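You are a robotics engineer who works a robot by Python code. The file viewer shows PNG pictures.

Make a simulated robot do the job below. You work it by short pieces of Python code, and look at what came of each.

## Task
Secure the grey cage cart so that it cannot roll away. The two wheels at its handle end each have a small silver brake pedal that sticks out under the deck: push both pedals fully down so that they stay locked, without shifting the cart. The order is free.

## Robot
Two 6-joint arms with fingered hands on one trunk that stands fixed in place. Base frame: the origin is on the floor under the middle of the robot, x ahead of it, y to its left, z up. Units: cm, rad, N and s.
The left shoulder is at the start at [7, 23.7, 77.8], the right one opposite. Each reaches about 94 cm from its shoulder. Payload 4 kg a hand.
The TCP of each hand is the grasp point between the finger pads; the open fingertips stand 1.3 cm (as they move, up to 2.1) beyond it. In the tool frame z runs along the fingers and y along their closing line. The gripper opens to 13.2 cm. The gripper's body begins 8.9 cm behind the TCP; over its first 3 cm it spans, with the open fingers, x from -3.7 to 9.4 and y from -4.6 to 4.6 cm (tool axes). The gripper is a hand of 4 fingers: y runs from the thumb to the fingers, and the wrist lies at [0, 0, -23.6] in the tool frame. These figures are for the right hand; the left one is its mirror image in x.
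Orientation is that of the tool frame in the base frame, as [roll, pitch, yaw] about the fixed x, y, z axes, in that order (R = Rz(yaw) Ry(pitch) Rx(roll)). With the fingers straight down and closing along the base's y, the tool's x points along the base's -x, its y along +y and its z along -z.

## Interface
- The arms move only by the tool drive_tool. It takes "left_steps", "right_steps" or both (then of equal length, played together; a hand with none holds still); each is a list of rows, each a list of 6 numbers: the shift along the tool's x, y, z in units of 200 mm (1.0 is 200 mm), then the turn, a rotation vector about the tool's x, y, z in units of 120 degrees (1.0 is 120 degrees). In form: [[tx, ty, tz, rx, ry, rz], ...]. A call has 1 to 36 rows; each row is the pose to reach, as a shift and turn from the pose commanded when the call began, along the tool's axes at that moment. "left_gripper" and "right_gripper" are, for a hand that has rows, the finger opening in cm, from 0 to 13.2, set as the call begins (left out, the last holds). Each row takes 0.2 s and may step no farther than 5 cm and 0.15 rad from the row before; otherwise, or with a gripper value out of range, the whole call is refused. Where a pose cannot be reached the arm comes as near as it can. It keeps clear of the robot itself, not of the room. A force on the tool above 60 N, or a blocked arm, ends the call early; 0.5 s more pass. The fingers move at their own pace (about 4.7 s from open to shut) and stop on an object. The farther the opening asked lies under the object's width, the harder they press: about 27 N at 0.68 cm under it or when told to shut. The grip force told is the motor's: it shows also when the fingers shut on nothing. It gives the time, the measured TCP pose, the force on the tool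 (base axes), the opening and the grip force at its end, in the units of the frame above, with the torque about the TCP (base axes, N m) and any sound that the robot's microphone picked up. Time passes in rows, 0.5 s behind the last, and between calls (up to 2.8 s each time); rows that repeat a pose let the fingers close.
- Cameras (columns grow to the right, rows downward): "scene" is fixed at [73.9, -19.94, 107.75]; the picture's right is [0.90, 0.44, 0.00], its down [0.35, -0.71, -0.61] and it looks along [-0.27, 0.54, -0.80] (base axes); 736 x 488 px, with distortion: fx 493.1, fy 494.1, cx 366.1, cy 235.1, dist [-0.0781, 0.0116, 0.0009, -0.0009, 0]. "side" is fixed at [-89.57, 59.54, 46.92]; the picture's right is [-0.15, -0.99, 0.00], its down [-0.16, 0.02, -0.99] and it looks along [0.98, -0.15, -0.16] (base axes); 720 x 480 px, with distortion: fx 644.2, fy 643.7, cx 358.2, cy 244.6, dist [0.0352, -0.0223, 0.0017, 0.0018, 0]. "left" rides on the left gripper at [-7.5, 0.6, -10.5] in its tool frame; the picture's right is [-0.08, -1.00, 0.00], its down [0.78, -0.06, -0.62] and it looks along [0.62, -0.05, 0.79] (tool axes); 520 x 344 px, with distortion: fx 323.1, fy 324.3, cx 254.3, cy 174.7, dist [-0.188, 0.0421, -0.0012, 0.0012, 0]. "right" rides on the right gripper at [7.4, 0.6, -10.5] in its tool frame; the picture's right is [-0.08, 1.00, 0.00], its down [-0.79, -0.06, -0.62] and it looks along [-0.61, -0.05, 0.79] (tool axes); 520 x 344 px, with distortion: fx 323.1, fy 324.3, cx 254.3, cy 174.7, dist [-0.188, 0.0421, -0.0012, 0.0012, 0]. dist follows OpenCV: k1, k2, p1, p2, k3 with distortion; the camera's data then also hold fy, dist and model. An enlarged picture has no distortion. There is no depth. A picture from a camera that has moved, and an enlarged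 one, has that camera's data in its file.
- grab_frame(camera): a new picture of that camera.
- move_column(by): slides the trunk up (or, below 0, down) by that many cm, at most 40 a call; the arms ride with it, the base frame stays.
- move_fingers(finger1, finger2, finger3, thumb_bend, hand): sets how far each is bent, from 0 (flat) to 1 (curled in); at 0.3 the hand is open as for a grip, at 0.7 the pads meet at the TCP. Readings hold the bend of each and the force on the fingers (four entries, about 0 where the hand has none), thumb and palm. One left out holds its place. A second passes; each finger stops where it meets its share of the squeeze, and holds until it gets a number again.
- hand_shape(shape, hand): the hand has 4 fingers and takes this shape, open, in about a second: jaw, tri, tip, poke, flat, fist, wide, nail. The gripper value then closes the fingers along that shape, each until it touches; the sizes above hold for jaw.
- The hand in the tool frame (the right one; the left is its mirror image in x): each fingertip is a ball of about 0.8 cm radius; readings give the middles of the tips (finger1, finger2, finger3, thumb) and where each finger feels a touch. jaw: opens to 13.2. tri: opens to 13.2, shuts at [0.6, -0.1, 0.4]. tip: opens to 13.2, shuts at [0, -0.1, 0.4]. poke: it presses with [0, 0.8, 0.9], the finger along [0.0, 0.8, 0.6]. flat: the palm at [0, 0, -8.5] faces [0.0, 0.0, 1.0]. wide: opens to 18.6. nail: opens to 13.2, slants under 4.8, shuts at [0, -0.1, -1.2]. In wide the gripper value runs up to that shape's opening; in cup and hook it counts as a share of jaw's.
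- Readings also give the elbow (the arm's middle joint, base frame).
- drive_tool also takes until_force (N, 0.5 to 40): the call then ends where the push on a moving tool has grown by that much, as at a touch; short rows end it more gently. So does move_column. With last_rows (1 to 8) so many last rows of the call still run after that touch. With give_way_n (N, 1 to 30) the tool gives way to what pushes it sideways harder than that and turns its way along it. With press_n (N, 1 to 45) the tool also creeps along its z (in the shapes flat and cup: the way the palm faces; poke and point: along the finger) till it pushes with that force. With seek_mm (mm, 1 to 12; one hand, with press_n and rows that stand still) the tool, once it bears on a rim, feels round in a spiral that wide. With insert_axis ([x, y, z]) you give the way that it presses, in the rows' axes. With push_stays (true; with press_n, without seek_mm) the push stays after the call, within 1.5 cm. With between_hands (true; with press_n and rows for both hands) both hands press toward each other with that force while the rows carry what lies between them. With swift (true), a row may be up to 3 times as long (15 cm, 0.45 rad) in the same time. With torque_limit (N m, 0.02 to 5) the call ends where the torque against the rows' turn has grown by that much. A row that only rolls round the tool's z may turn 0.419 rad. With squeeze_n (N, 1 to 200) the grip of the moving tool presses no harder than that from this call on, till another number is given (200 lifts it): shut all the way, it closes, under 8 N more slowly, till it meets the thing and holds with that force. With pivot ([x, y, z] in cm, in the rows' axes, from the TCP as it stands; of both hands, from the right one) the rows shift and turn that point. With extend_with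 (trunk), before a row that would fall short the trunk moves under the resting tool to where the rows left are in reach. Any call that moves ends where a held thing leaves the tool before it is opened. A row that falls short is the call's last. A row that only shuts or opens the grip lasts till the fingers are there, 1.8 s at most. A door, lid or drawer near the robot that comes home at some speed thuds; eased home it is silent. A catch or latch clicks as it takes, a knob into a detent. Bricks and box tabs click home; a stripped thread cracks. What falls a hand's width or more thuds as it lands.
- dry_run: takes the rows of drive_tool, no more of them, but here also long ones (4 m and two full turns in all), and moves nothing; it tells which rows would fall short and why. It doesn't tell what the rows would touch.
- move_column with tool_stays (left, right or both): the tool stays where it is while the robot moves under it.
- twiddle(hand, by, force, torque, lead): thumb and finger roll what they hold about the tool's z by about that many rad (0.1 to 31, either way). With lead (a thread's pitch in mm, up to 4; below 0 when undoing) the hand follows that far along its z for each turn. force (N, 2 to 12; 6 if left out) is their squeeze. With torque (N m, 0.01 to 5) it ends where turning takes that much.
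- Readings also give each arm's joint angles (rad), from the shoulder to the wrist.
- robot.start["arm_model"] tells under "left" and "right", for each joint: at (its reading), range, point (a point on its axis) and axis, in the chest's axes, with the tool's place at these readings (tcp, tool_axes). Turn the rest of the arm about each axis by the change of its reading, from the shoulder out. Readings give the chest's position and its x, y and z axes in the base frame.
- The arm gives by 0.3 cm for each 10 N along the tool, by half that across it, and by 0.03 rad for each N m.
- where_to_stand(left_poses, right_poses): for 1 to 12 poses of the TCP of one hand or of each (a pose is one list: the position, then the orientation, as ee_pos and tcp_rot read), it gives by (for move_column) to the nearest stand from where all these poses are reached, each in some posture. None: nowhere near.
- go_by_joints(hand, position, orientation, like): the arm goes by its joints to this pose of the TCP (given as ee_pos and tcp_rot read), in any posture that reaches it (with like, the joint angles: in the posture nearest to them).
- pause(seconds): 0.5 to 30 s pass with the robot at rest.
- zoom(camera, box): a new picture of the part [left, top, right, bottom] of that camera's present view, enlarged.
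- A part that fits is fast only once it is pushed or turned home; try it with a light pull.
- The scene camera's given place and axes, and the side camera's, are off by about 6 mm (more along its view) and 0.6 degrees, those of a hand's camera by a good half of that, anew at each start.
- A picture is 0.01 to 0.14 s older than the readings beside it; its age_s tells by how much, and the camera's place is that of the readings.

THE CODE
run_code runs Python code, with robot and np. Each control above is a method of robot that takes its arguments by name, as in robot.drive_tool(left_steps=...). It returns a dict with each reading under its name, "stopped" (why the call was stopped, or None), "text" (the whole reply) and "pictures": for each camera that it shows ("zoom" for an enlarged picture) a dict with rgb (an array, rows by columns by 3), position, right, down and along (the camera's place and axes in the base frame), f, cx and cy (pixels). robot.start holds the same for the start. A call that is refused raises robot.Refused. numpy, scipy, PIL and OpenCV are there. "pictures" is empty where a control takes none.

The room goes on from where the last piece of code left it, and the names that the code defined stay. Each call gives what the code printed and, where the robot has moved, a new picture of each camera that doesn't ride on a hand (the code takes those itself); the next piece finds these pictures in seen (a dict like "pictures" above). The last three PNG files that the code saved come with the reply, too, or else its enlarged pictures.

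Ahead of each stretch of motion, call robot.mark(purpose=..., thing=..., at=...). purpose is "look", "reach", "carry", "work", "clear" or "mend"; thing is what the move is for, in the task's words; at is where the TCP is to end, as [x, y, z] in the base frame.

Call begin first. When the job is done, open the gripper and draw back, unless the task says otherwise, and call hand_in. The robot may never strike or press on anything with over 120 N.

Request:
begin()

```text
The code runs in /workdir/runs/start0.
t: 0.0
left_ee_pos: [27.47, 85.1, 35.39]
left_tcp_rot: [3.141, 0.001, 3.141]
left_contact_force: [0.0, 0.9, -0.1]
left_moment: [-0.02, -0.01, 0.0]
left_opening: 13.18
left_finger_force: 0.1
left_shape: jaw
left_bend: [0.3, 0.3, 0.3, 0.3]
left_finger forces: [0.0, 0.1, 0.0, 0.0, 0.0, 0.0]
left_fingertips: [[-2.27, 7.4, 0.62], [0.0, 7.36, 0.52], [2.33, 7.38, 0.51], [-0.04, -7.57, 0.4]]
left_joint angles: [-0.232, 1.353, 0.0, 0.752, 1.595, -1.257, 0.723]
left_elbow: [8.21, 58.74, 69.64]
right_ee_pos: [57.95, -23.69, 29.79]
right_tcp_rot: [-3.141, -0.001, 3.14]
right_contact_force: [-0.4, 0.4, 0.1]
right_moment: [-0.02, -0.02, 0.05]
right_opening: 13.17
right_finger_force: 0.1
right_shape: jaw
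right_bend: [0.3, 0.3, 0.3, 0.3]
right_finger forces: [0.0, 0.0, 0.0, 0.1, 0.1, 0.0]
right_fingertips: [[2.34, 7.4, 0.48], [0.03, 7.35, 0.51], [-2.29, 7.36, 0.43], [-0.04, -7.51, 0.34]]
right_joint angles: [0.414, 0.0, 0.0, 1.459, 0.0, -1.873, -1.571]
right_elbow: [24.26, -23.98, 46.35]
trunk travel left (down, up): [-26.1, 67.9]
chest position: [-0.04, 0.0, 77.87]
chest axes: [[1.0, -0.0001, -0.0003], [0.0001, 1.0, -0.0001], [0.0003, 0.0001, 1.0]]
at 0 s; pictures: scene, side
```

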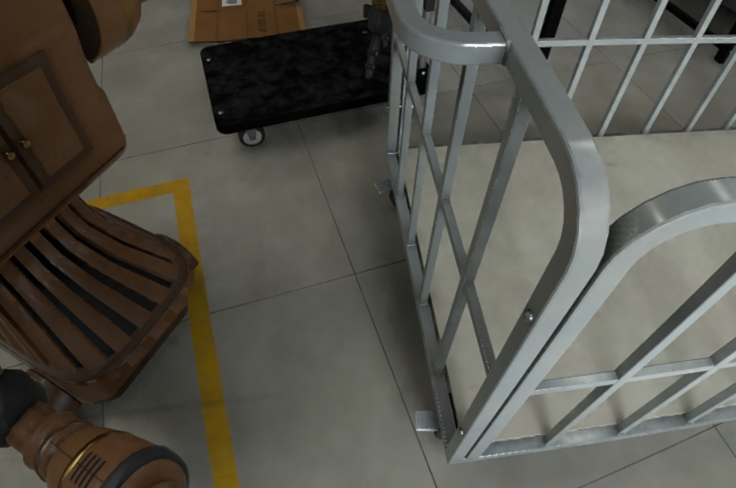

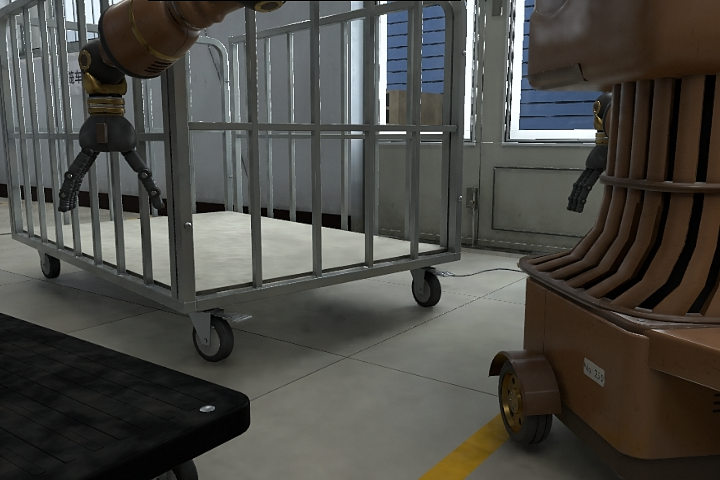

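```python
from PIL import Image
import cv2
print(robot.start.keys())
print(robot.start['arm_model'])
Z={}
def z(cam,box,name):
    r=robot.zoom(camera=cam,box=box)
    p=r['pictures']['zoom']
    Z[name]=p
    Image.fromarray(p['rgb']).save(name+'.png')
    print(name,{k:(v if k!='rgb' else v.shape) for k,v in p.items()})
z('scene',[390,385,480,455],'s_near')
z('scene',[350,155,440,225],'s_far')
z('side',[180,285,280,370],'d_far')
```

```text
dict_keys(['stopped', 'text', 't', 'left_ee_pos', 'left_tcp_rot', 'left_contact_force', 'left_moment', 'left_opening', 'left_finger_force', 'left_shape', 'left_bend', 'left_finger forces', 'left_fingertips', 'left_joint angles', 'left_elbow', 'right_ee_pos', 'right_tcp_rot', 'right_contact_force', 'right_moment', 'right_opening', 'right_finger_force', 'right_shape', 'right_bend', 'right_finger forces', 'right_fingertips', 'right_joint angles', 'right_elbow', 'trunk travel left (down, up)', 'chest position', 'chest axes', 'pictures', 'arm_model'])
{'left': {'at': [-0.23143, 1.35315, 0.0, 0.75241, 1.59593, -1.25611, 0.72326], 'range': [[-1.15192, 2.96706], [-0.40143, 2.56563], [0.0, 0.0], [0.03491, 2.51327], [-2.86234, 2.86234], [-2.00713, 2.00713], [-3.00197, 3.00197]], 'point': [[6.98, 16.37, 0.03], [6.98, 23.66, 0.03], [6.45, 34.16, -2.23], [8.25, 58.66, -8.21], [12.8, 68.54, -11.53], [27.41, 85.09, -18.72], [27.41, 85.09, -24.22]], 'axis': [[0.0, -1.0, -0.0001], [0.9734, 0.0, -0.2291], [0.0, 0.0, 0.0], [-0.2237, -0.2157, -0.9505], [-0.6291, -0.7128, 0.3099], [0.7498, -0.6617, 0.0001], [0.0002, 0.0004, 1.0]], 'slides': [False, False, False, False, False, False, False], 'tcp': [27.41, 85.08, -42.36], 'tool_axes': [[-1.0, -0.0002, 0.0002], [-0.0002, 1.0, -0.0004], [-0.0002, -0.0004, -1.0]]}, 'right': {'at': [0.41452, 0.0, 0.0, 1.4591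, 0.0, -1.87344, -1.5708], 'range': [[-1.15192, 2.96706], [-0.40143, 2.56563], [0.0, 0.0], [0.03491, 2.51327], [-2.86234, 2.86234], [-2.00713, 2.00713], [-3.00197, 3.00197]], 'point': [[6.98, -16.39, 0.02], [6.98, -23.68, 0.02], [11.31, -23.68, -9.82], [24.28, -23.68, -31.52], [35.65, -23.68, -31.24], [57.82, -23.68, -24.31], [57.82, -23.68, -29.81]], 'axis': [[0.0, -1.0, -0.0001], [-0.9152, 0.0001, -0.4029], [0.0, 0.0, 0.0], [0.0, -1.0, -0.0001], [0.9544, 0.0, 0.2984], [0.0, -1.0, -0.0001], [0.0004, 0.0001, -1.0]], 'slides': [False, False, False, False, False, False, False], 'tcp': [57.83, -23.68, -47.95], 'tool_axes': [[-1.0, 0.0, -0.0004], [0.0, 1.0, 0.0001], [0.0004, 0.0001, -1.0]]}}
s_near {'position': array([ 73.9 , -19.94, 107.75]), 'right': array([0.8971, 0.4419, 0.    ]), 'down': array([ 0.3515, -0.7136, -0.606 ]), 'along': array([-0.2678,  0.5437, -0.7954]), 'f': 3284.2, 'cx': -99.5, 'cy': -1003.3, 'age_s': 0.026, 'rgb': (486, 736, 3)}
s_far {'position': array([ 73.9 , -19.94, 107.75]), 'right': array([0.8971, 0.4419, 0.    ]), 'down': array([ 0.3515, -0.7136, -0.606 ]), 'along': array([-0.2678,  0.5437, -0.7954]), 'f': 3418.1, 'cx': 166.2, 'cy': 556.3, 'age_s': 0.026, 'rgb': (486, 736, 3)}
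d_far {'position': array([-89.57,  59.54,  46.92]), 'right': array([-0.1486, -0.9889,  0.    ]), 'down': array([-0.1617,  0.0243, -0.9865]), 'along': array([ 0.9756, -0.1466, -0.1635]), 'f': 3656.7, 'cx': 1086.6, 'cy': -228.5, 'age_s': 0.05, 'rgb': (482, 720, 3)}
at 0 s; pictures: s_near.png, s_far.png, d_far.png
```

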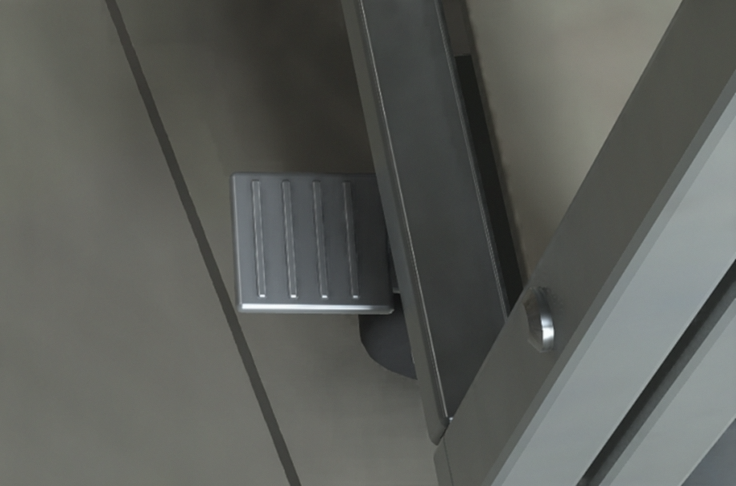

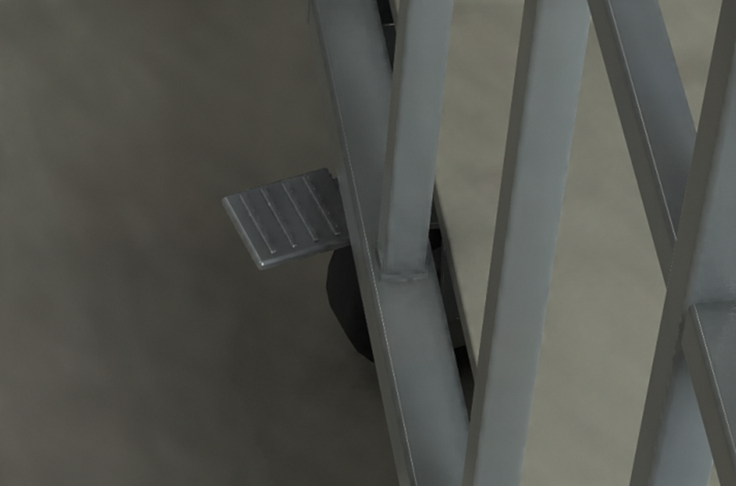

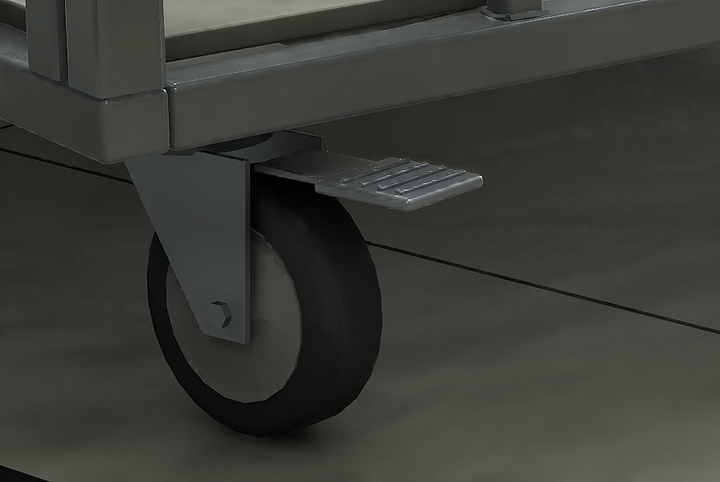

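```python
z('side',[395,250,485,315],'d_near')
for c in ['left','right']:
    p=robot.grab_frame(camera=c)['pictures'][c]
    Z[c+'0']=p
    Image.fromarray(p['rgb']).save(c+'0.png')
    print({k:(v if k!='rgb' else v.shape) for k,v in p.items()})
print({k:(v if k!='rgb' else v.shape) for k,v in robot.start['pictures']['scene'].items()})
```

```text
d_near {'position': array([-89.57,  59.54,  46.92]), 'right': array([-0.1486, -0.9889,  0.    ]), 'down': array([-0.1617,  0.0243, -0.9865]), 'along': array([ 0.9756, -0.1466, -0.1635]), 'f': 4776.5, 'cx': -245.2, 'cy': -39.9, 'age_s': 0.05, 'rgb': (482, 720, 3)}
{'position': array([34.77, 85.73, 45.71]), 'right': array([ 7.75e-02, -9.97e-01,  3.00e-04]), 'down': array([-0.7845, -0.0608,  0.6172]), 'along': array([-0.6153, -0.0481, -0.7869]), 'f': 323.1, 'cx': 254.3, 'cy': 174.7, 'fy': 324.3, 'dist': array([-0.188 ,  0.0421, -0.0012,  0.0012,  0.    ]), 'model': 'radial', 'age_s': 0.048, 'rgb': (344, 520, 3)}
{'position': array([ 50.47, -23.14,  40.33]), 'right': array([ 7.69e-02,  9.97e-01, -5.00e-04]), 'down': array([ 0.7853, -0.0603,  0.6161]), 'along': array([ 0.6144, -0.0478, -0.7876]), 'f': 323.1, 'cx': 254.3, 'cy': 174.7, 'fy': 324.3, 'dist': array([-0.188 ,  0.0421, -0.0012,  0.0012,  0.    ]), 'model': 'radial', 'age_s': 0.034, 'rgb': (344, 520, 3)}
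{'position': array([ 73.9 , -19.94, 107.75]), 'right': array([0.8971, 0.4419, 0.    ]), 'down': array([ 0.3515, -0.7136, -0.606 ]), 'along': array([-0.2678,  0.5437, -0.7954]), 'f': 493.1, 'cx': 366.1, 'cy': 235.1, 'fy': 494.1, 'dist': array([-0.0781,  0.0116,  0.0009, -0.0009,  0.    ]), 'model': 'radial', 'age_s': 0.026, 'rgb': (488, 736, 3)}
at 0 s; pictures: d_near.png, left0.png, right0.png
```

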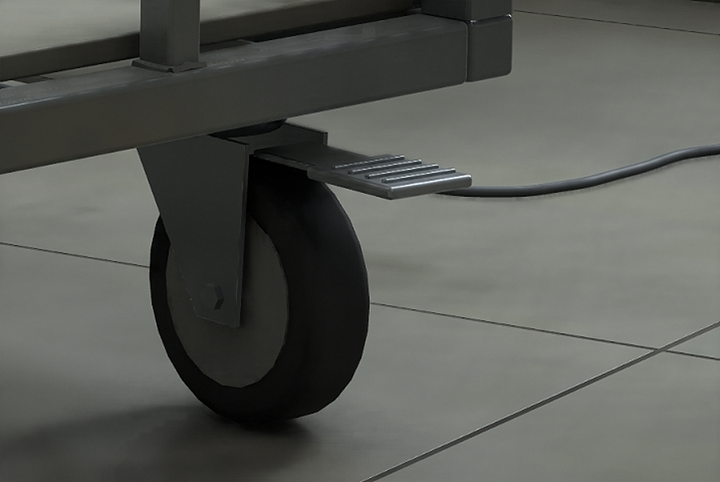

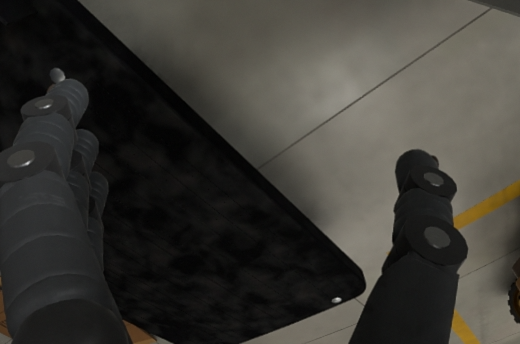

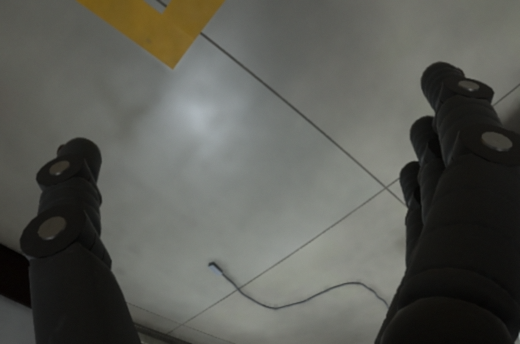

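```python
def ray(p,uv):
    u,v=uv
    if 'dist' in p:
        K=np.array([[p['f'],0,p['cx']],[0,p['fy'],p['cy']],[0,0,1]])
        x,y=cv2.undistortPoints(np.array([[[u,v]]],float),K,np.array(p['dist'])).ravel()
    else:
        x=(u-p['cx'])/p['f'];y=(v-p['cy'])/p['f']
    d=p['along']+x*p['right']+y*p['down']
    return np.array(p['position'],float),d/np.linalg.norm(d)
def tri(*obs):
    A=np.zeros((3,3));b=np.zeros(3);R=[]
    for p,uv in obs:
        o,d=ray(p,uv);M=np.eye(3)-np.outer(d,d);A+=M;b+=M@o;R.append((o,M))
    X=np.linalg.solve(A,b)
    return X,[float(np.linalg.norm(M@(X-o))) for o,M in R]
def onz(p,uv,z):
    o,d=ray(p,uv);return o+d*(z-o[2])/d[2]
def proj(p,X):
    X=np.atleast_2d(X)-p['position']
    C=np.stack([X@p['right'],X@p['down'],X@p['along']],1)
    K=np.array([[p['f'],0,p['cx']],[0,p.get('fy',p['f']),p['cy']],[0,0,1]],float)
    return cv2.projectPoints(C,np.zeros(3),np.zeros(3),K,np.array(p.get('dist',np.zeros(5)),float))[0].reshape(-1,2)
np.set_printoptions(precision=2,suppress=True,linewidth=150)
S=robot.start['pictures']['scene'];D=robot.start['pictures']['side']
print('near A',tri((Z['s_near'],(233,175)),(Z['d_near'],(389,188))))
print('near B',tri((Z['s_near'],(240,307)),(Z['d_near'],(470,177))))
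print('near B inner', tri((Z['s_near'],(392,309)),(Z['d_near'],(388,155))))
print('far A',tri((Z['s_far'],(223,199)),(Z['d_far'],(408,201))))
print('far B',tri((Z['s_far'],(261,265)),(Z['d_far'],(481,176))))
print('far A inner',tri((Z['s_far'],(327,169)),(Z['d_far'],(316,183))))
print('bolt near',tri((S,(461,432)),(D,(460,198))))
print('corner near top of base',tri((Z['s_near'],(437,440)),(Z['d_near'],(469,22))))
Image.fromarray(S['rgb']).resize((1472,976),Image.LANCZOS).save('S.png')
Image.fromarray(D['rgb']).resize((1440,960),Image.LANCZOS).save('D.png')
```

```text
near A (array([69.29, 12.43, 11.38]), [0.743669219290966, 0.743669219290978])
near B (array([70.89,  9.05, 11.36]), [0.6884227249644879, 0.6884227249644849])
near B inner (array([74.77, 10.92, 11.39]), [0.7154970056230641, 0.7154970056230617])
far A (array([35.49, 63.94, 10.88]), [0.8392933078472865, 0.8392933078472845])
far B (array([38.31, 61.46, 10.89]), [0.843496151420878, 0.8434961514208701])
far A inner (array([38.41, 67.25, 10.82]), [0.8456505413912895, 0.8456505413913019])
bolt near (array([77.8 ,  6.02, 30.7 ]), [0.6665044638823775, 0.6665044638823738])
corner near top of base (array([77.08,  7.12, 15.75]), [0.8831780955150303, 0.8831780955150345])
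at 0 s; pictures: S.png, D.png
```

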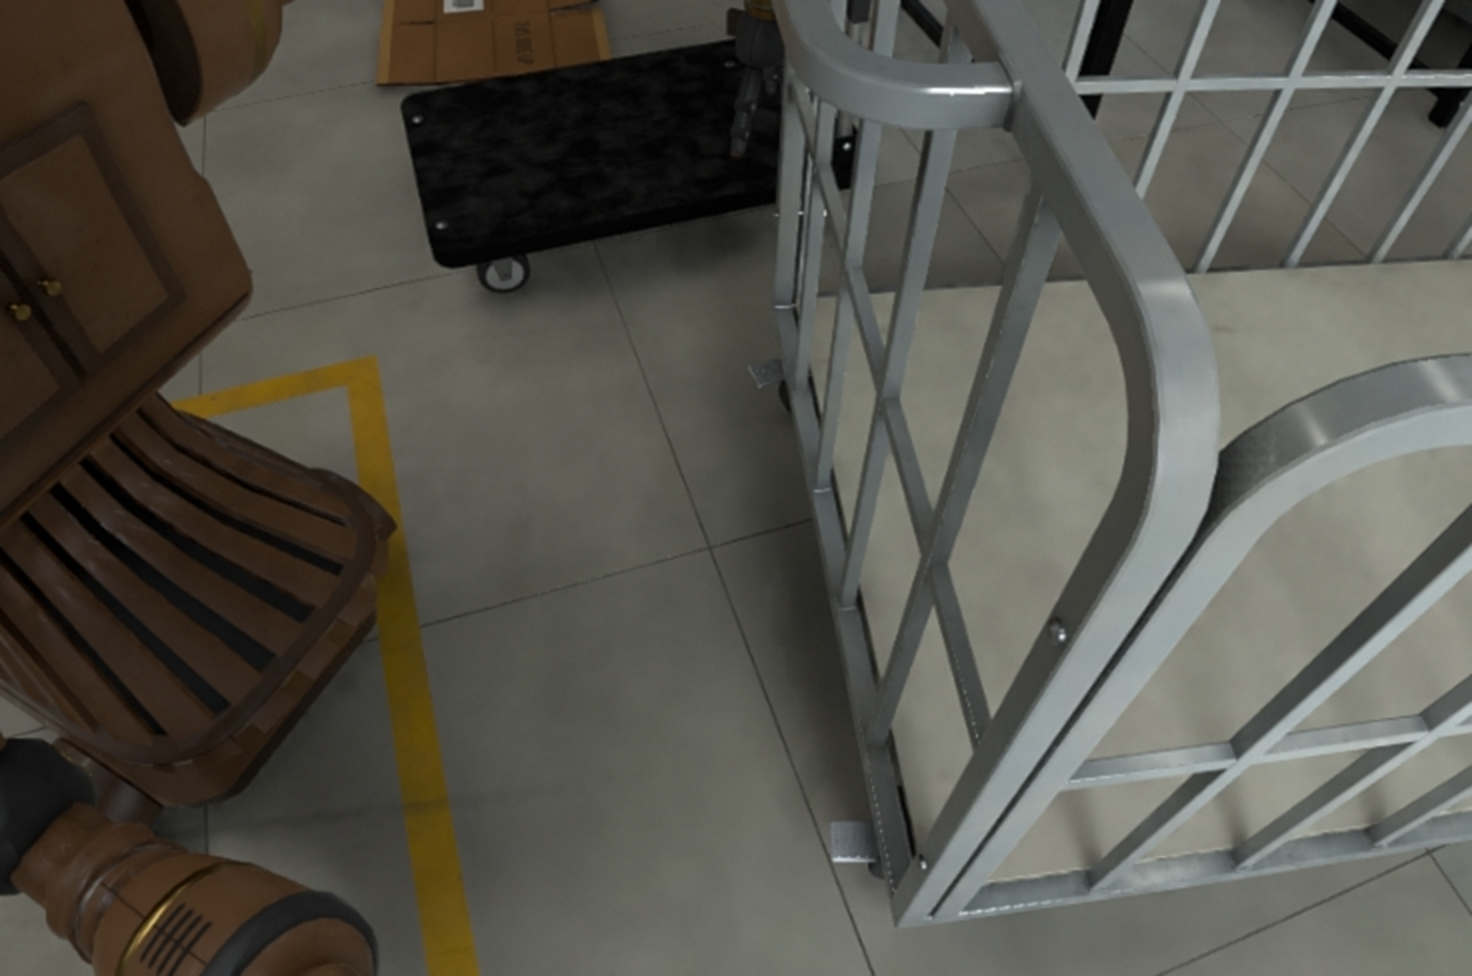

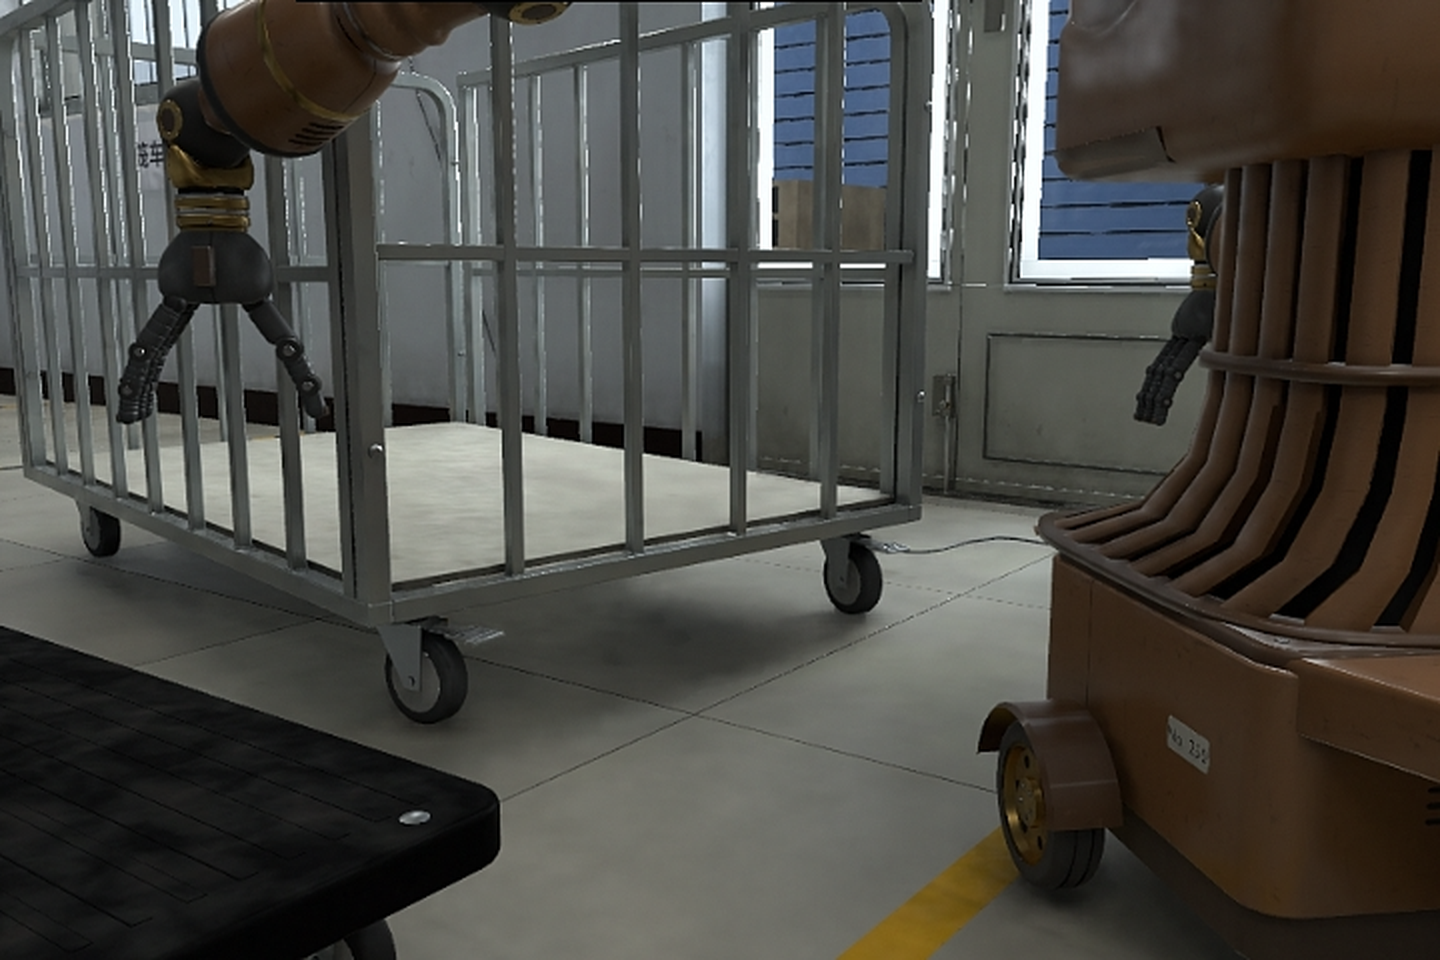

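```python
z('side',[40,130,190,230],'d_lh')
z('scene',[335,10,440,90],'s_lh')
z('side',[545,150,635,220],'d_rh')
print('dolly bolt',tri((S,(220.3,112.7)),(D,(207,408.5)),(Z['left0'],(336.5,300))))
print('tile cross',tri((S,(355,273.6)),(D,(347,357))), onz(S,(355,273.6),0), onz(D,(347,357),0))
for c,p in (('S',S),('D',D)):
    print(c,proj(p,[[27.47+0.04,85.1-7.57,35.39-0.4],[27.47-2.33,85.1+7.38,35.39-.5],[57.95-2.34,-23.69+7.4,29.79-.5]]))
print(proj(Z['d_lh'],[[27.47+0.04,85.1-7.57,35.39-0.4],[27.47-2.33,85.1+7.38,35.39-.5]]))
print(proj(Z['s_lh'],[[27.47+0.04,85.1-7.57,35.39-0.4],[27.47-2.33,85.1+7.38,35.39-.5]]))
print(proj(Z['d_rh'],[[57.95-2.34,-23.69+7.4,29.79-.5],[57.95,-23.69+7.35,29.79-.5],[57.95+2.3,-23.69+7.36,29.79-.45]]))
```

```text
d_lh {'position': array([-89.57,  59.54,  46.92]), 'right': array([-0.15, -0.99,  0.  ]), 'down': array([-0.16,  0.02, -0.99]), 'along': array([ 0.98, -0.15, -0.16]), 'f': 3106.7, 'cx': 1528.8, 'cy': 552.6, 'age_s': 0.05, 'rgb': (482, 720, 3)}
s_lh {'position': array([ 73.9 , -19.94, 107.75]), 'right': array([0.9 , 0.44, 0.  ]), 'down': array([ 0.35, -0.71, -0.61]), 'along': array([-0.27,  0.54, -0.8 ]), 'f': 2885.1, 'cx': 239.5, 'cy': 1340.4, 'age_s': 0.026, 'rgb': (486, 736, 3)}
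d_rh {'position': array([-89.57,  59.54,  46.92]), 'right': array([-0.15, -0.99,  0.  ]), 'down': array([-0.16,  0.02, -0.99]), 'along': array([ 0.98, -0.15, -0.16]), 'f': 4453.6, 'cx': -1232.1, 'cy': 652.3, 'age_s': 0.05, 'rgb': (482, 720, 3)}
dolly bolt (array([-16.54,  66.22,  15.18]), [0.8896648997993146, 0.5726716969866039, 0.5166038973953364])
tile cross (array([40.83, 41.71,  0.51]), [0.7213496390895043, 0.7213496390895058]) [40.58 41.2   0.  ] [43.32 42.03  0.  ]
S [[371.82  69.34]
 [387.88  38.85]
 [263.27 503.07]]
D [[158.27 206.5 ]
 [ 63.97 209.96]
 [580.53 211.79]]
[[565.94 368.56]
 [115.17 385.07]]
[[273.56 363.  ]
 [369.11 178.6 ]]
[[296.38 425.49]
 [265.8  418.07]
 [235.12 409.63]]
at 0 s; pictures: d_lh.png, s_lh.png, d_rh.png
```

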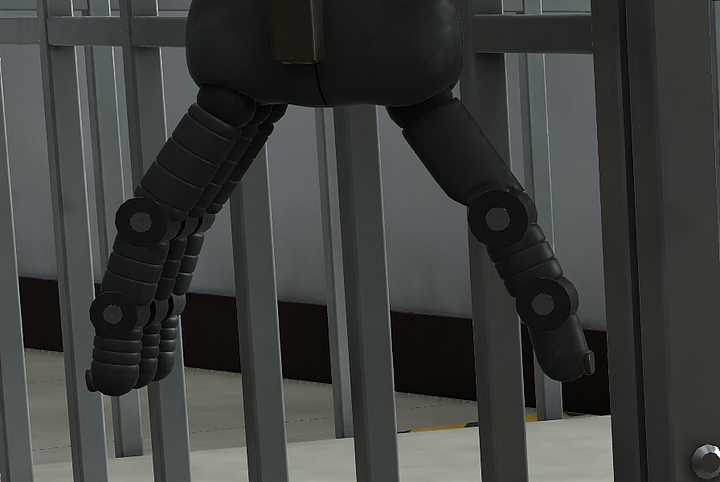

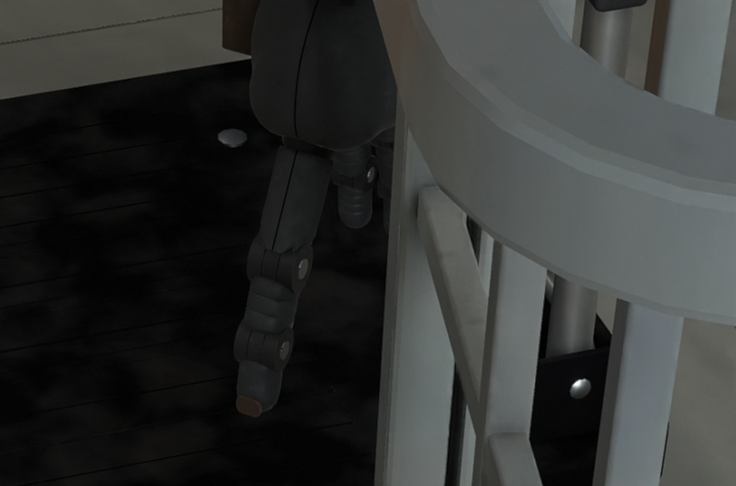

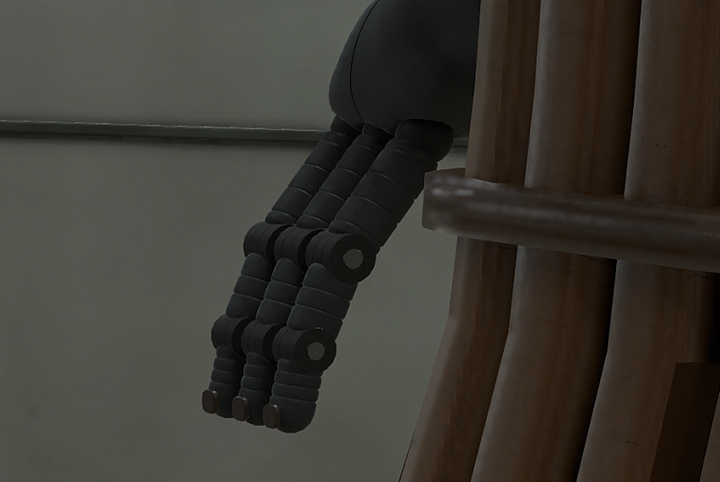

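```python
from scipy.optimize import least_squares
from scipy.spatial.transform import Rotation as Rot
def corr(p,x):
    q=dict(p);R=Rot.from_rotvec(x[3:6]).as_matrix()
    q['position']=np.array(p['position'])+x[:3]
    for k in('right','down','along'):q[k]=R@p[k]
    return q
def camof(p):
    if np.allclose(p['position'],S['position']):return 0
    if np.allclose(p['position'],D['position']):return 1
    return 2
known=[(Z['d_lh'],(563,358),[27.51,77.53,34.99]),(Z['d_lh'],(114,373),[25.14,92.48,34.89]),
 (Z['s_lh'],(259,395),[27.51,77.53,34.99]),(Z['d_rh'],(294,411),[55.61,-16.29,29.29])]
pts={'nA':[(Z['s_near'],(233,175)),(Z['d_near'],(389,188))],
'nB':[(Z['s_near'],(240,307)),(Z['d_near'],(470,177))],
'nBi':[(Z['s_near'],(392,309)),(Z['d_near'],(388,155))],
'fA':[(Z['s_far'],(223,199)),(Z['d_far'],(408,201))],
'fB':[(Z['s_far'],(261,265)),(Z['d_far'],(481,176))],
'fAi':[(Z['s_far'],(327,169)),(Z['d_far'],(316,183))],
'bolt':[(S,(461,432)),(D,(460,198))],
'corner':[(Z['s_near'],(437,440)),(Z['d_near'],(469,78))],
'dolly':[(S,(220.3,112.7)),(D,(207,408.5)),(Z['left0'],(336.5,300))],
'tile':[(S,(355,273.6)),(D,(347,357))]}
names=list(pts)
def res(x):
    r=[]
    for i,s in enumerate((1,1,.55)):
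        r+=list(x[6*i:6*i+3]/(.45*s))+list(x[6*i+3:6*i+6]/(.007*s))
    def e(p,uv,X,sg):
        c=camof(p);o,d=ray(corr(p,x[6*c:6*c+6]),uv);v=np.array(X)-o
        return list((v-d*(v@d))/sg)
    for p,uv,X in known:r+=e(p,uv,X,.15)
    for i,n_ in enumerate(names):
        X=x[18+3*i:21+3*i]
        for p,uv in pts[n_]:r+=e(p,uv,X,.2 if 'dist' in p or n_=='corner' else .08)
        if n_=='tile':r.append(X[2]/.05)
    g=lambda n_:x[18+3*names.index(n_):21+3*names.index(n_)]
    r.append((g('nA')[2]+g('nB')[2]-g('fA')[2]-g('fB')[2])/.1)
    return np.array(r)
x0=np.r_[np.zeros(18),np.concatenate([tri(*pts[n_])[0] for n_ in names])]
sol=least_squares(res,x0);X=sol.x
print(sol.cost,X[:18].reshape(3,6)*[1,1,1,57,57,57])
P={n_:X[18+3*i:21+3*i] for i,n_ in enumerate(names)}
for k in P:print(k,P[k])
CX=X[:12].reshape(2,6)
def C(p):
    c=camof(p);return corr(p,CX[c]) if c<2 else p
# cart frame
print('near bottom',P['corner'])
zb=P['corner'][2]
for nm,uv in (('d_far',(170,150)),('d_far',(105,163)),('d_far',(719,45)),('d_near',(0,172)),('d_near',(510,72))):
    print(nm,uv,onz(C(Z[nm]),uv,zb))
for nm,uv in (('s_far',(313,0)),('s_far',(402,485)),('s_near',(341,0)),('s_near',(430,430))):
    print(nm,uv,onz(C(Z[nm]),uv,zb))
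print('wheel floor',onz(C(Z['d_far']),(270,433),0),onz(C(Z['d_near']),(265,421),0))
print('dolly',[onz(C(S),uv,P['dolly'][2]) for uv in ((221,128),(388,97),(425,88),(201,48),(365,21))])
```

```text
4.716108788007237 [[ 0.26  0.09  0.4   0.46 -0.08  0.02]
 [-0.07  0.1   0.02  0.03  0.22 -0.06]
 [ 0.06 -0.09 -0.04 -0.03 -0.05  0.07]]
nA [69.41 12.98 10.91]
nB [71.02  9.58 10.86]
nBi [74.94 11.46 10.9 ]
fA [35.54 64.59 10.89]
fB [38.36 62.11 10.88]
fAi [38.49 67.91 10.84]
bolt [78.01  6.47 30.21]
corner [77.22  7.9  13.24]
dolly [-16.35  66.55  15.36]
tile [40.81 42.44  0.02]
near bottom [77.22  7.9  13.24]
d_far (170, 150) [34.82 72.51 13.24]
d_far (105, 163) [33.48 74.53 13.24]
d_far (719, 45) [46.95 53.18 13.24]
d_near (0, 172) [63.54 28.17 13.24]
d_near (510, 72) [77.92  6.   13.24]
s_far (313, 0) [34.95 74.06 13.24]
s_far (402, 485) [48.27 52.75 13.24]
s_near (341, 0) [70.39 18.3  13.24]
s_near (430, 430) [77.    8.17 13.24]
wheel floor [43.17 70.2   0.  ] [78.93 14.81  0.  ]
dolly [array([-11.85,  60.98,  15.36]), array([25.3 , 95.47, 15.36]), array([ 33.71, 104.92,  15.36]), array([-44.1 ,  92.34,  15.36]), array([ -1.19, 133.17,  15.36])]
at 0 s; pictures: none, as the robot has not moved
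```

```python
robot.mark(purpose='reach',thing='left brake pedal of the cage cart',at=[36.5,63.3,16])
r=robot.hand_shape(shape='poke',hand='left');print(r['text'])
robot.mark(purpose='reach',thing='right brake pedal of the cage cart',at=[70,11,16])
r=robot.hand_shape(shape='poke',hand='right');print(r['text'])
z('side',[40,110,190,230],'d_lh1')
for c in ['left','right']:
    p=robot.grab_frame(camera=c)['pictures'][c]
    Z[c+'1']=p
    Image.fromarray(p['rgb']).save(c+'1.png')
```

```text
t: 1.6
left_ee_pos: [27.47, 85.1, 35.39]
left_tcp_rot: [3.141, 0.001, 3.141]
left_contact_force: [-0.3, 0.0, 0.6]
left_moment: [0.01, -0.02, -0.02]
left_opening: 0.01
left_finger_force: 0.0
left_shape: poke
left_bend: [0.81, 0.78, 0.81, 0.88]
left_finger forces: [0.0, 0.0, 0.0, 0.1, 0.1, 0.0]
left_fingertips: [[-2.3, 0.97, -3.19], [-0.02, 1.2, -2.79], [2.34, 0.94, -3.22], [-0.03, -0.05, 0.44]]
left_joint angles: [-0.232, 1.353, 0.0, 0.752, 1.595, -1.257, 0.723]
left_elbow: [8.21, 58.74, 69.64]
right_ee_pos: [57.95, -23.69, 29.79]
right_tcp_rot: [-3.141, -0.001, 3.14]
right_contact_force: [0.3, 0.7, -0.5]
right_moment: [0.01, 0.01, -0.01]
right_opening: 13.17
right_finger_force: 0.1
right_shape: jaw
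right_bend: [0.3, 0.3, 0.3, 0.3]
right_finger forces: [0.0, 0.0, 0.0, 0.0, 0.0, 0.1]
right_fingertips: [[2.34, 7.4, 0.48], [0.03, 7.35, 0.51], [-2.29, 7.36, 0.43], [-0.04, -7.51, 0.34]]
right_joint angles: [0.414, 0.0, 0.0, 1.459, 0.0, -1.873, -1.571]
right_elbow: [24.26, -23.98, 46.35]
trunk travel left (down, up): [-26.1, 67.9]
chest position: [-0.04, 0.0, 77.87]
chest axes: [[1.0, -0.0001, -0.0003], [0.0001, 1.0, -0.0001], [0.0003, 0.0001, 1.0]]
t: 3.2
left_ee_pos: [27.47, 85.1, 35.39]
left_tcp_rot: [3.141, 0.001, 3.141]
left_contact_force: [0.1, 0.1, -0.9]
left_moment: [0.0, 0.03, -0.01]
left_opening: 0.01
left_finger_force: 0.1
left_shape: poke
left_bend: [0.81, 0.8, 0.81, 0.34]
left_finger forces: [0.1, 0.1, 0.0, 0.0, 0.0, 0.1]
left_fingertips: [[-2.28, 1.11, -3.34], [0.09, 1.05, -3.26], [2.31, 1.05, -3.3], [-0.03, -0.05, 0.44]]
left_joint angles: [-0.232, 1.353, 0.0, 0.752, 1.595, -1.257, 0.723]
left_elbow: [8.21, 58.74, 69.64]
right_ee_pos: [57.95, -23.69, 29.79]
right_tcp_rot: [-3.141, -0.001, 3.14]
right_contact_force: [-0.2, 1.0, 0.6]
right_moment: [0.04, -0.01, 0.0]
right_opening: 0.0
right_finger_force: 0.1
right_shape: poke
right_bend: [0.81, 0.78, 0.81, 0.89]
right_finger forces: [0.0, 0.0, 0.0, 0.0, 0.0, 0.0]
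right_fingertips: [[2.26, 0.91, -3.21], [-0.02, 1.24, -2.76], [-2.35, 1.01, -3.22], [0.01, 0.29, 0.32]]
right_joint angles: [0.414, 0.0, 0.0, 1.459, 0.0, -1.873, -1.571]
right_elbow: [24.26, -23.98, 46.35]
trunk travel left (down, up): [-26.1, 67.9]
chest position: [-0.04, 0.0, 77.87]
chest axes: [[1.0, -0.0001, -0.0003], [0.0001, 1.0, -0.0001], [0.0003, 0.0001, 1.0]]
d_lh1 {'position': array([-89.57,  59.54,  46.92]), 'right': array([-0.15, -0.99,  0.  ]), 'down': array([-0.16,  0.02, -0.99]), 'along': array([ 0.98, -0.15, -0.16]), 'f': 2590.6, 'cx': 1334.6, 'cy': 540.9, 'age_s': 0.037, 'rgb': (482, 720, 3)}
at 3 s; pictures: scene, side, d_lh1.png, left1.png, right1.png
```

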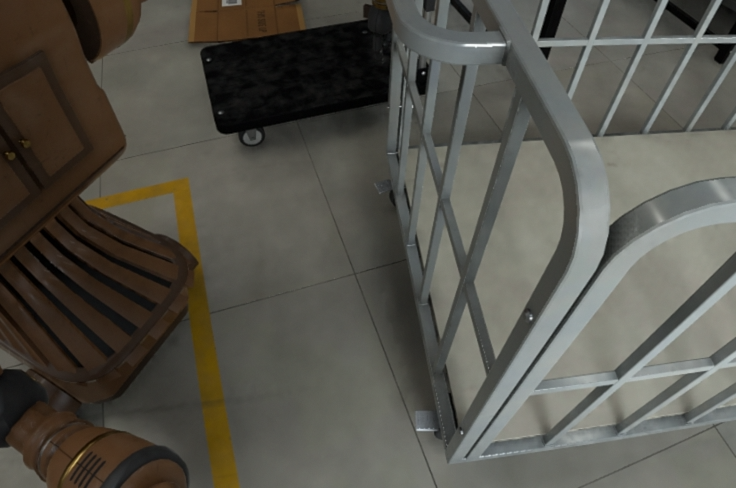

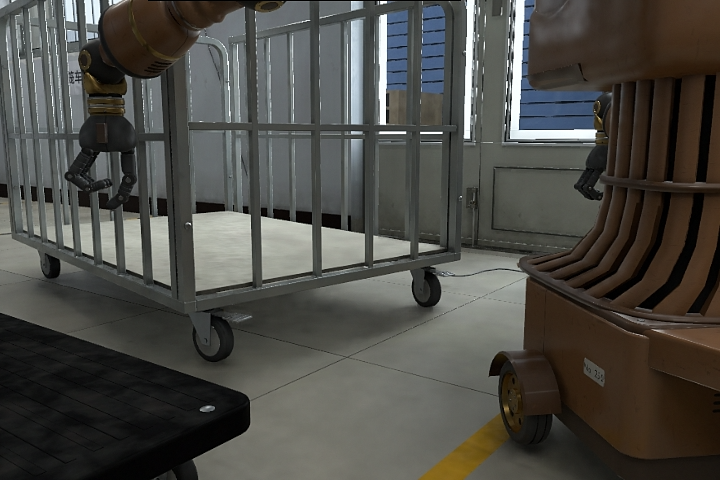

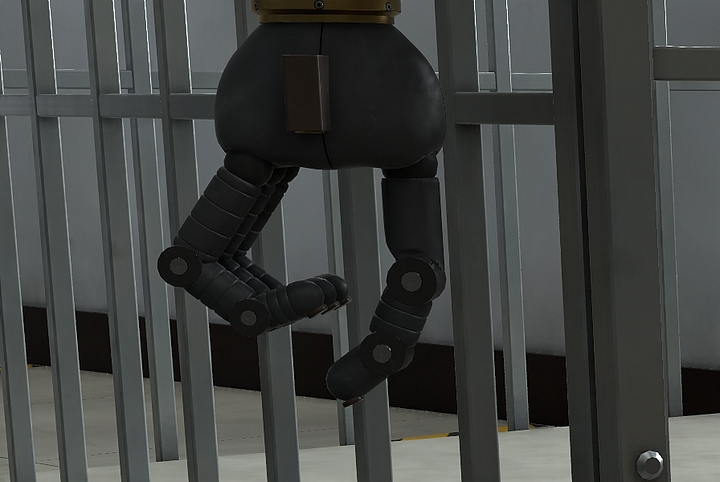

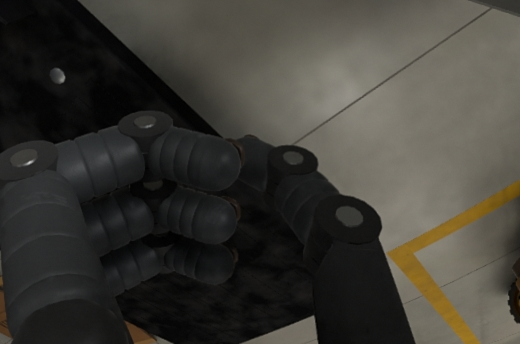

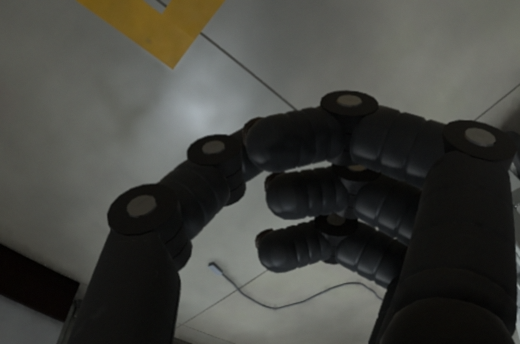

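```python
AM=robot.start['arm_model']
def fk(h,q,cz):
    m=AM[h];R=np.eye(3);t=np.zeros(3);pts_=[]
    for i in range(7):
        p=np.array(m['point'][i]);a=np.array(m['axis'][i],float)
        pts_.append(R@p+t)
        if np.linalg.norm(a)<.5:continue
        Ri=Rot.from_rotvec(a/np.linalg.norm(a)*(q[i]-m['at'][i])).as_matrix()
        t=t+R@(p-Ri@p);R=R@Ri
    off=np.array([0,0,cz-.1])
    return R@np.array(m['tcp'])+t+off,R@np.array(m['tool_axes']).T,np.array(pts_)+off
idx=[0,1,3,4,5,6]
def ik(h,p,R,cz,q0):
    rg=np.array(AM[h]['range'])[idx]
    def f(x):
        q=np.zeros(7);q[idx]=x;a,B,_=fk(h,q,cz)
        return np.r_[a-p,20*Rot.from_matrix(B@R.T).as_rotvec()]
    s=least_squares(f,np.clip(np.array(q0)[idx],rg[:,0]+1e-3,rg[:,1]-1e-3),bounds=(rg[:,0],rg[:,1]))
    q=np.zeros(7);q[idx]=s.x;return q,np.linalg.norm(s.fun)
def ikall(h,p,R,cz,N=14):
    rg=np.array(AM[h]['range']);out=[];rs=np.random.RandomState(0)
    for k in range(N):
        q,e=ik(h,p,R,cz,rs.uniform(rg[:,0],rg[:,1]) if k else AM[h]['at'])
        if e<.05 and not any(np.abs(q-o).max()<.05 for o in out):out.append(q)
    return out
def RB(phi,a):
    phi=np.radians(phi);a=np.radians(a);m=np.array([np.cos(phi),np.sin(phi),0]);up=np.array([0,0,1.])
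    zz=m*np.sin(a)-up*np.cos(a);y=-m*np.cos(a)-up*np.sin(a);return np.stack([np.cross(y,zz),y,zz],1)
F0=np.array([77.9,6.0,0]);nrm=np.array([-.839,-.544,0]);tan=np.array([-.544,.839,0])
pn=np.array([71.4,11.85,12.]);pf=np.array([37.8,64.3,12.])
print('stem',onz(C(Z['d_far']),(255,165),10.8),onz(C(Z['d_near']),(256,151),10.8))
for h,p in(('right',pn),('left',pf)):
  for cz in (58,):
    for phi in (5,20,33,48,60):
        for q in ikall(h,p,RB(phi,42),cz):
            J=fk(h,q,cz)[2]
            print(h,cz,phi,q,'elbow',J[3],'face d',(J[[3,5]]-F0)@nrm)
```

```text
stem [41.32 70.22 10.8 ] [76.8 15.9 10.8]
right 58 60 [ 0.69 -0.36  0.    0.8  -2.83  1.05 -0.97] elbow [ 30.74 -11.03  34.06] face d [48.83 16.36]
right 58 60 [ 0.69 -0.36  0.    0.8   0.31 -1.05  2.17] elbow [ 30.75 -11.03  34.06] face d [48.83 16.36]
left 58 60 [-0.8   1.44  0.    1.92  0.24 -1.03 -1.1 ] elbow [ 5.92 59.22 52.53] face d [31.44 16.02]
at 3 s; pictures: none, as the robot has not moved
```

```python
for h,p,nm in(('right',pn,'near'),('left',pf,'far'),('left',pn,'near')):
  for cz in ((77.9,72,66,60) if nm=='far' else (68,63,58,53)):
    for phi in (5,20,33,48,60):
        for q in ikall(h,p,RB(phi,42),cz,8):
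            J=fk(h,q,cz)[2]
            print(h,nm,cz,phi,q,'elbow',J[3],'face d',(J[[3,5]]-F0)@nrm)
```

```text
right near 68 48 [ 0.83 -0.35  0.    0.24 -2.76  0.52 -0.92] elbow [ 33.89 -11.47  47.41] face d [46.43 17.55]
right near 68 48 [ 0.83 -0.35  0.    0.24  0.38 -0.52  2.22] elbow [ 33.91 -11.47  47.43] face d [46.41 17.55]
right near 63 48 [ 0.64 -0.38  0.    0.73  0.19 -0.82  2.36] elbow [ 29.23 -10.25  38.04] face d [49.68 17.55]
right near 63 60 [ 0.76 -0.33  0.    0.54 -2.74  0.86 -1.06] elbow [ 32.61 -11.97  40.56] face d [47.78 16.36]
right near 63 60 [ 0.76 -0.33  0.    0.54  0.4  -0.86  2.08] elbow [ 32.61 -11.97  40.56] face d [47.77 16.36]
right near 58 60 [ 0.69 -0.36  0.    0.8  -2.83  1.05 -0.97] elbow [ 30.74 -11.03  34.06] face d [48.83 16.36]
right near 58 60 [ 0.69 -0.36  0.    0.8   0.31 -1.05  2.17] elbow [ 30.75 -11.03  34.06] face d [48.83 16.36]
right near 53 60 [ 0.68 -0.39  0.    0.96  0.26 -1.19  2.23] elbow [ 30.22 -10.17  29.01] face d [48.8  16.36]
left far 77.9 5 [-0.35  0.77  0.    1.03  2.01 -0.32  1.88] elbow [ 1.08 48.73 52.71] face d [41.21 15.9 ]
left far 77.9 5 [-0.35  0.77  0.    1.03 -1.13  0.32 -1.26] elbow [ 1.08 48.74 52.71] face d [41.2 15.9]
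left far 77.9 20 [-0.4   0.74  0.    1.17 -2.24  0.17  0.02] elbow [-0.31 47.9  52.26] face d [42.83 17.34]
left far 77.9 33 [-0.39  0.7   0.    1.24  0.09 -0.32 -2.19] elbow [-0.48 46.74 51.26] face d [43.6  17.75]
left far 77.9 48 [-0.34  0.64  0.    1.29 -0.13 -0.56 -1.86] elbow [ 0.44 45.04 49.64] face d [43.75 17.21]
left far 77.9 60 [-0.27  0.59  0.    1.28 -0.2  -0.74 -1.72] elbow [ 2.02 43.56 48.27] face d [43.23 16.02]
left far 72 5 [-0.55  0.95  0.    1.29  1.88 -0.21  2.24] elbow [-1.34 52.8  52.53] face d [41.02 15.9 ]
left far 72 5 [-0.55  0.95  0.    1.29 -1.27  0.21 -0.9 ] elbow [-1.33 52.8  52.54] face d [41.01 15.9 ]
left far 72 20 [-0.57  0.92  0.    1.41 -2.74  0.22  0.73] elbow [-2.19 52.11 51.91] face d [42.11 17.34]
left far 72 20 [-0.57  0.92  0.    1.41  0.41 -0.22 -2.41] elbow [-2.19 52.11 51.91] face d [42.11 17.35]
left far 72 33 [-0.54  0.86  0.    1.48  0.07 -0.44 -1.97] elbow [-2.3  50.94 50.39] face d [42.84 17.75]
left far 72 48 [-0.46  0.79  0.    1.52 -0.04 -0.69 -1.78] elbow [-1.56 49.04 47.89] face d [43.25 17.21]
left far 72 60 [-0.38  0.72  0.    1.51 -0.08 -0.89 -1.68] elbow [-0.17 47.27 45.74] face d [43.05 16.02]
left far 66 5 [-0.83  1.24  0.    1.49  0.35  0.02 -2.19] elbow [ 0.48 57.53 55.69] face d [36.92 15.9 ]
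left far 66 20 [-0.81  1.21  0.    1.61 -0.11 -0.27 -1.57] elbow [-0.14 57.15 54.88] face d [37.65 17.35]
left far 66 33 [-0.74  1.13  0.    1.67  0.   -0.52 -1.6 ] elbow [-1.   56.05 52.45] face d [38.97 17.75]
left far 66 48 [-0.61  1.01  0.    1.71  0.05 -0.8  -1.6 ] elbow [-1.41 53.94 48.41] face d [40.46 17.21]
left far 66 60 [-0.49  0.9   0.    1.71  0.04 -1.   -1.58] elbow [-0.75 51.83 44.92] face d [41.06 16.02]
left far 60 60 [-0.66  1.21  0.    1.87  0.18 -1.06 -1.33] elbow [ 1.8  57.23 48.08] face d [35.98 16.02]
left near 68 5 [ 0.37 -0.24  0.    1.07  2.71  0.74  0.3 ] elbow [22.38 15.05 36.58] face d [41.66 16.24]
left near 68 5 [ 0.37 -0.24  0.    1.07 -0.43 -0.74 -2.84] elbow [22.38 15.05 36.57] face d [41.65 16.25]
left near 68 20 [ 0.43 -0.3   0.    0.96  2.38  0.81  0.75] elbow [23.97 13.02 38.05] face d [41.43 17.69]
left near 68 20 [ 0.43 -0.3   0.    0.96 -0.76 -0.81 -2.39] elbow [23.96 13.03 38.05] face d [41.43 17.69]
left near 68 33 [ 0.53 -0.33  0.    0.78  2.18  0.91  1.12] elbow [26.72 11.92 40.24] face d [39.72 18.09]
left near 68 33 [ 0.53 -0.33  0.    0.78 -0.96 -0.91 -2.02] elbow [26.72 11.92 40.23] face d [39.72 18.09]
left near 68 48 [ 0.81 -0.35  0.    0.28  2.05  1.01  1.62] elbow [33.5  11.51 46.87] face d [34.25 17.55]
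left near 68 48 [ 0.91 -0.34  0.    0.08  2.02  0.97  1.74] elbow [35.58 11.62 49.72] face d [32.45 17.55]
left near 68 48 [ 0.81 -0.35  0.    0.28 -1.09 -1.01 -1.52] elbow [33.48 11.52 46.84] face d [34.27 17.55]
left near 63 5 [ 0.34 -0.27  0.    1.25  2.74  0.88  0.22] elbow [21.6  14.14 31.46] face d [42.81 16.24]
left near 63 5 [ 0.34 -0.27  0.    1.25 -0.4  -0.88 -2.92] elbow [21.59 14.14 31.46] face d [42.81 16.25]
left near 63 20 [ 0.39 -0.33  0.    1.15  2.44  0.93  0.62] elbow [22.85 11.95 32.84] face d [42.95 17.69]
left near 63 20 [ 0.39 -0.33  0.    1.15 -0.71 -0.93 -2.52] elbow [22.84 11.96 32.83] face d [42.95 17.69]
left near 63 33 [ 0.48 -0.37  0.    1.    2.24  1.02  0.96] elbow [25.07 10.79 34.62] face d [41.72 18.09]
left near 63 33 [ 0.47 -0.37  0.    1.   -0.91 -1.02 -2.19] elbow [25.06 10.79 34.61] face d [41.72 18.09]
left near 63 48 [ 0.63 -0.38  0.    0.73  2.11  1.15  1.34] elbow [29.18 10.32 37.96] face d [38.53 17.55]
left near 63 48 [ 0.63 -0.38  0.    0.73 -1.03 -1.15 -1.8 ] elbow [29.17 10.32 37.95] face d [38.53 17.55]
left near 58 5 [ 0.35 -0.3   0.    1.39  2.75  1.02  0.16] elbow [21.57 13.2  26.75] face d [43.34 16.24]
left near 58 5 [ 0.35 -0.3   0.    1.39 -0.39 -1.02 -2.98] elbow [21.57 13.21 26.75] face d [43.34 16.25]
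left near 58 20 [ 0.39 -0.37  0.    1.29  2.46  1.04  0.52] elbow [22.56 10.86 28.13] face d [43.79 17.69]
left near 58 20 [ 0.39 -0.37  0.    1.29 -0.68 -1.04 -2.62] elbow [22.56 10.86 28.13] face d [43.79 17.69]
left near 58 33 [ 0.46 -0.4   0.    1.16  2.26  1.12  0.83] elbow [24.45  9.66 29.76] face d [42.85 18.09]
left near 58 33 [ 0.46 -0.4   0.    1.16 -0.88 -1.12 -2.31] elbow [24.45  9.67 29.76] face d [42.85 18.09]
left near 53 5 [ 0.37 -0.32  0.    1.5   2.74  1.14  0.12] elbow [22.16 12.27 22.36] face d [43.35 16.24]
left near 53 20 [ 0.41 -0.4   0.    1.41  2.47  1.15  0.44] elbow [22.9   9.79 23.8 ] face d [44.09 17.69]
left near 53 20 [ 0.41 -0.4   0.    1.41 -0.68 -1.15 -2.7 ] elbow [22.9   9.8  23.79] face d [44.08 17.69]
at 3 s; pictures: none, as the robot has not moved
```

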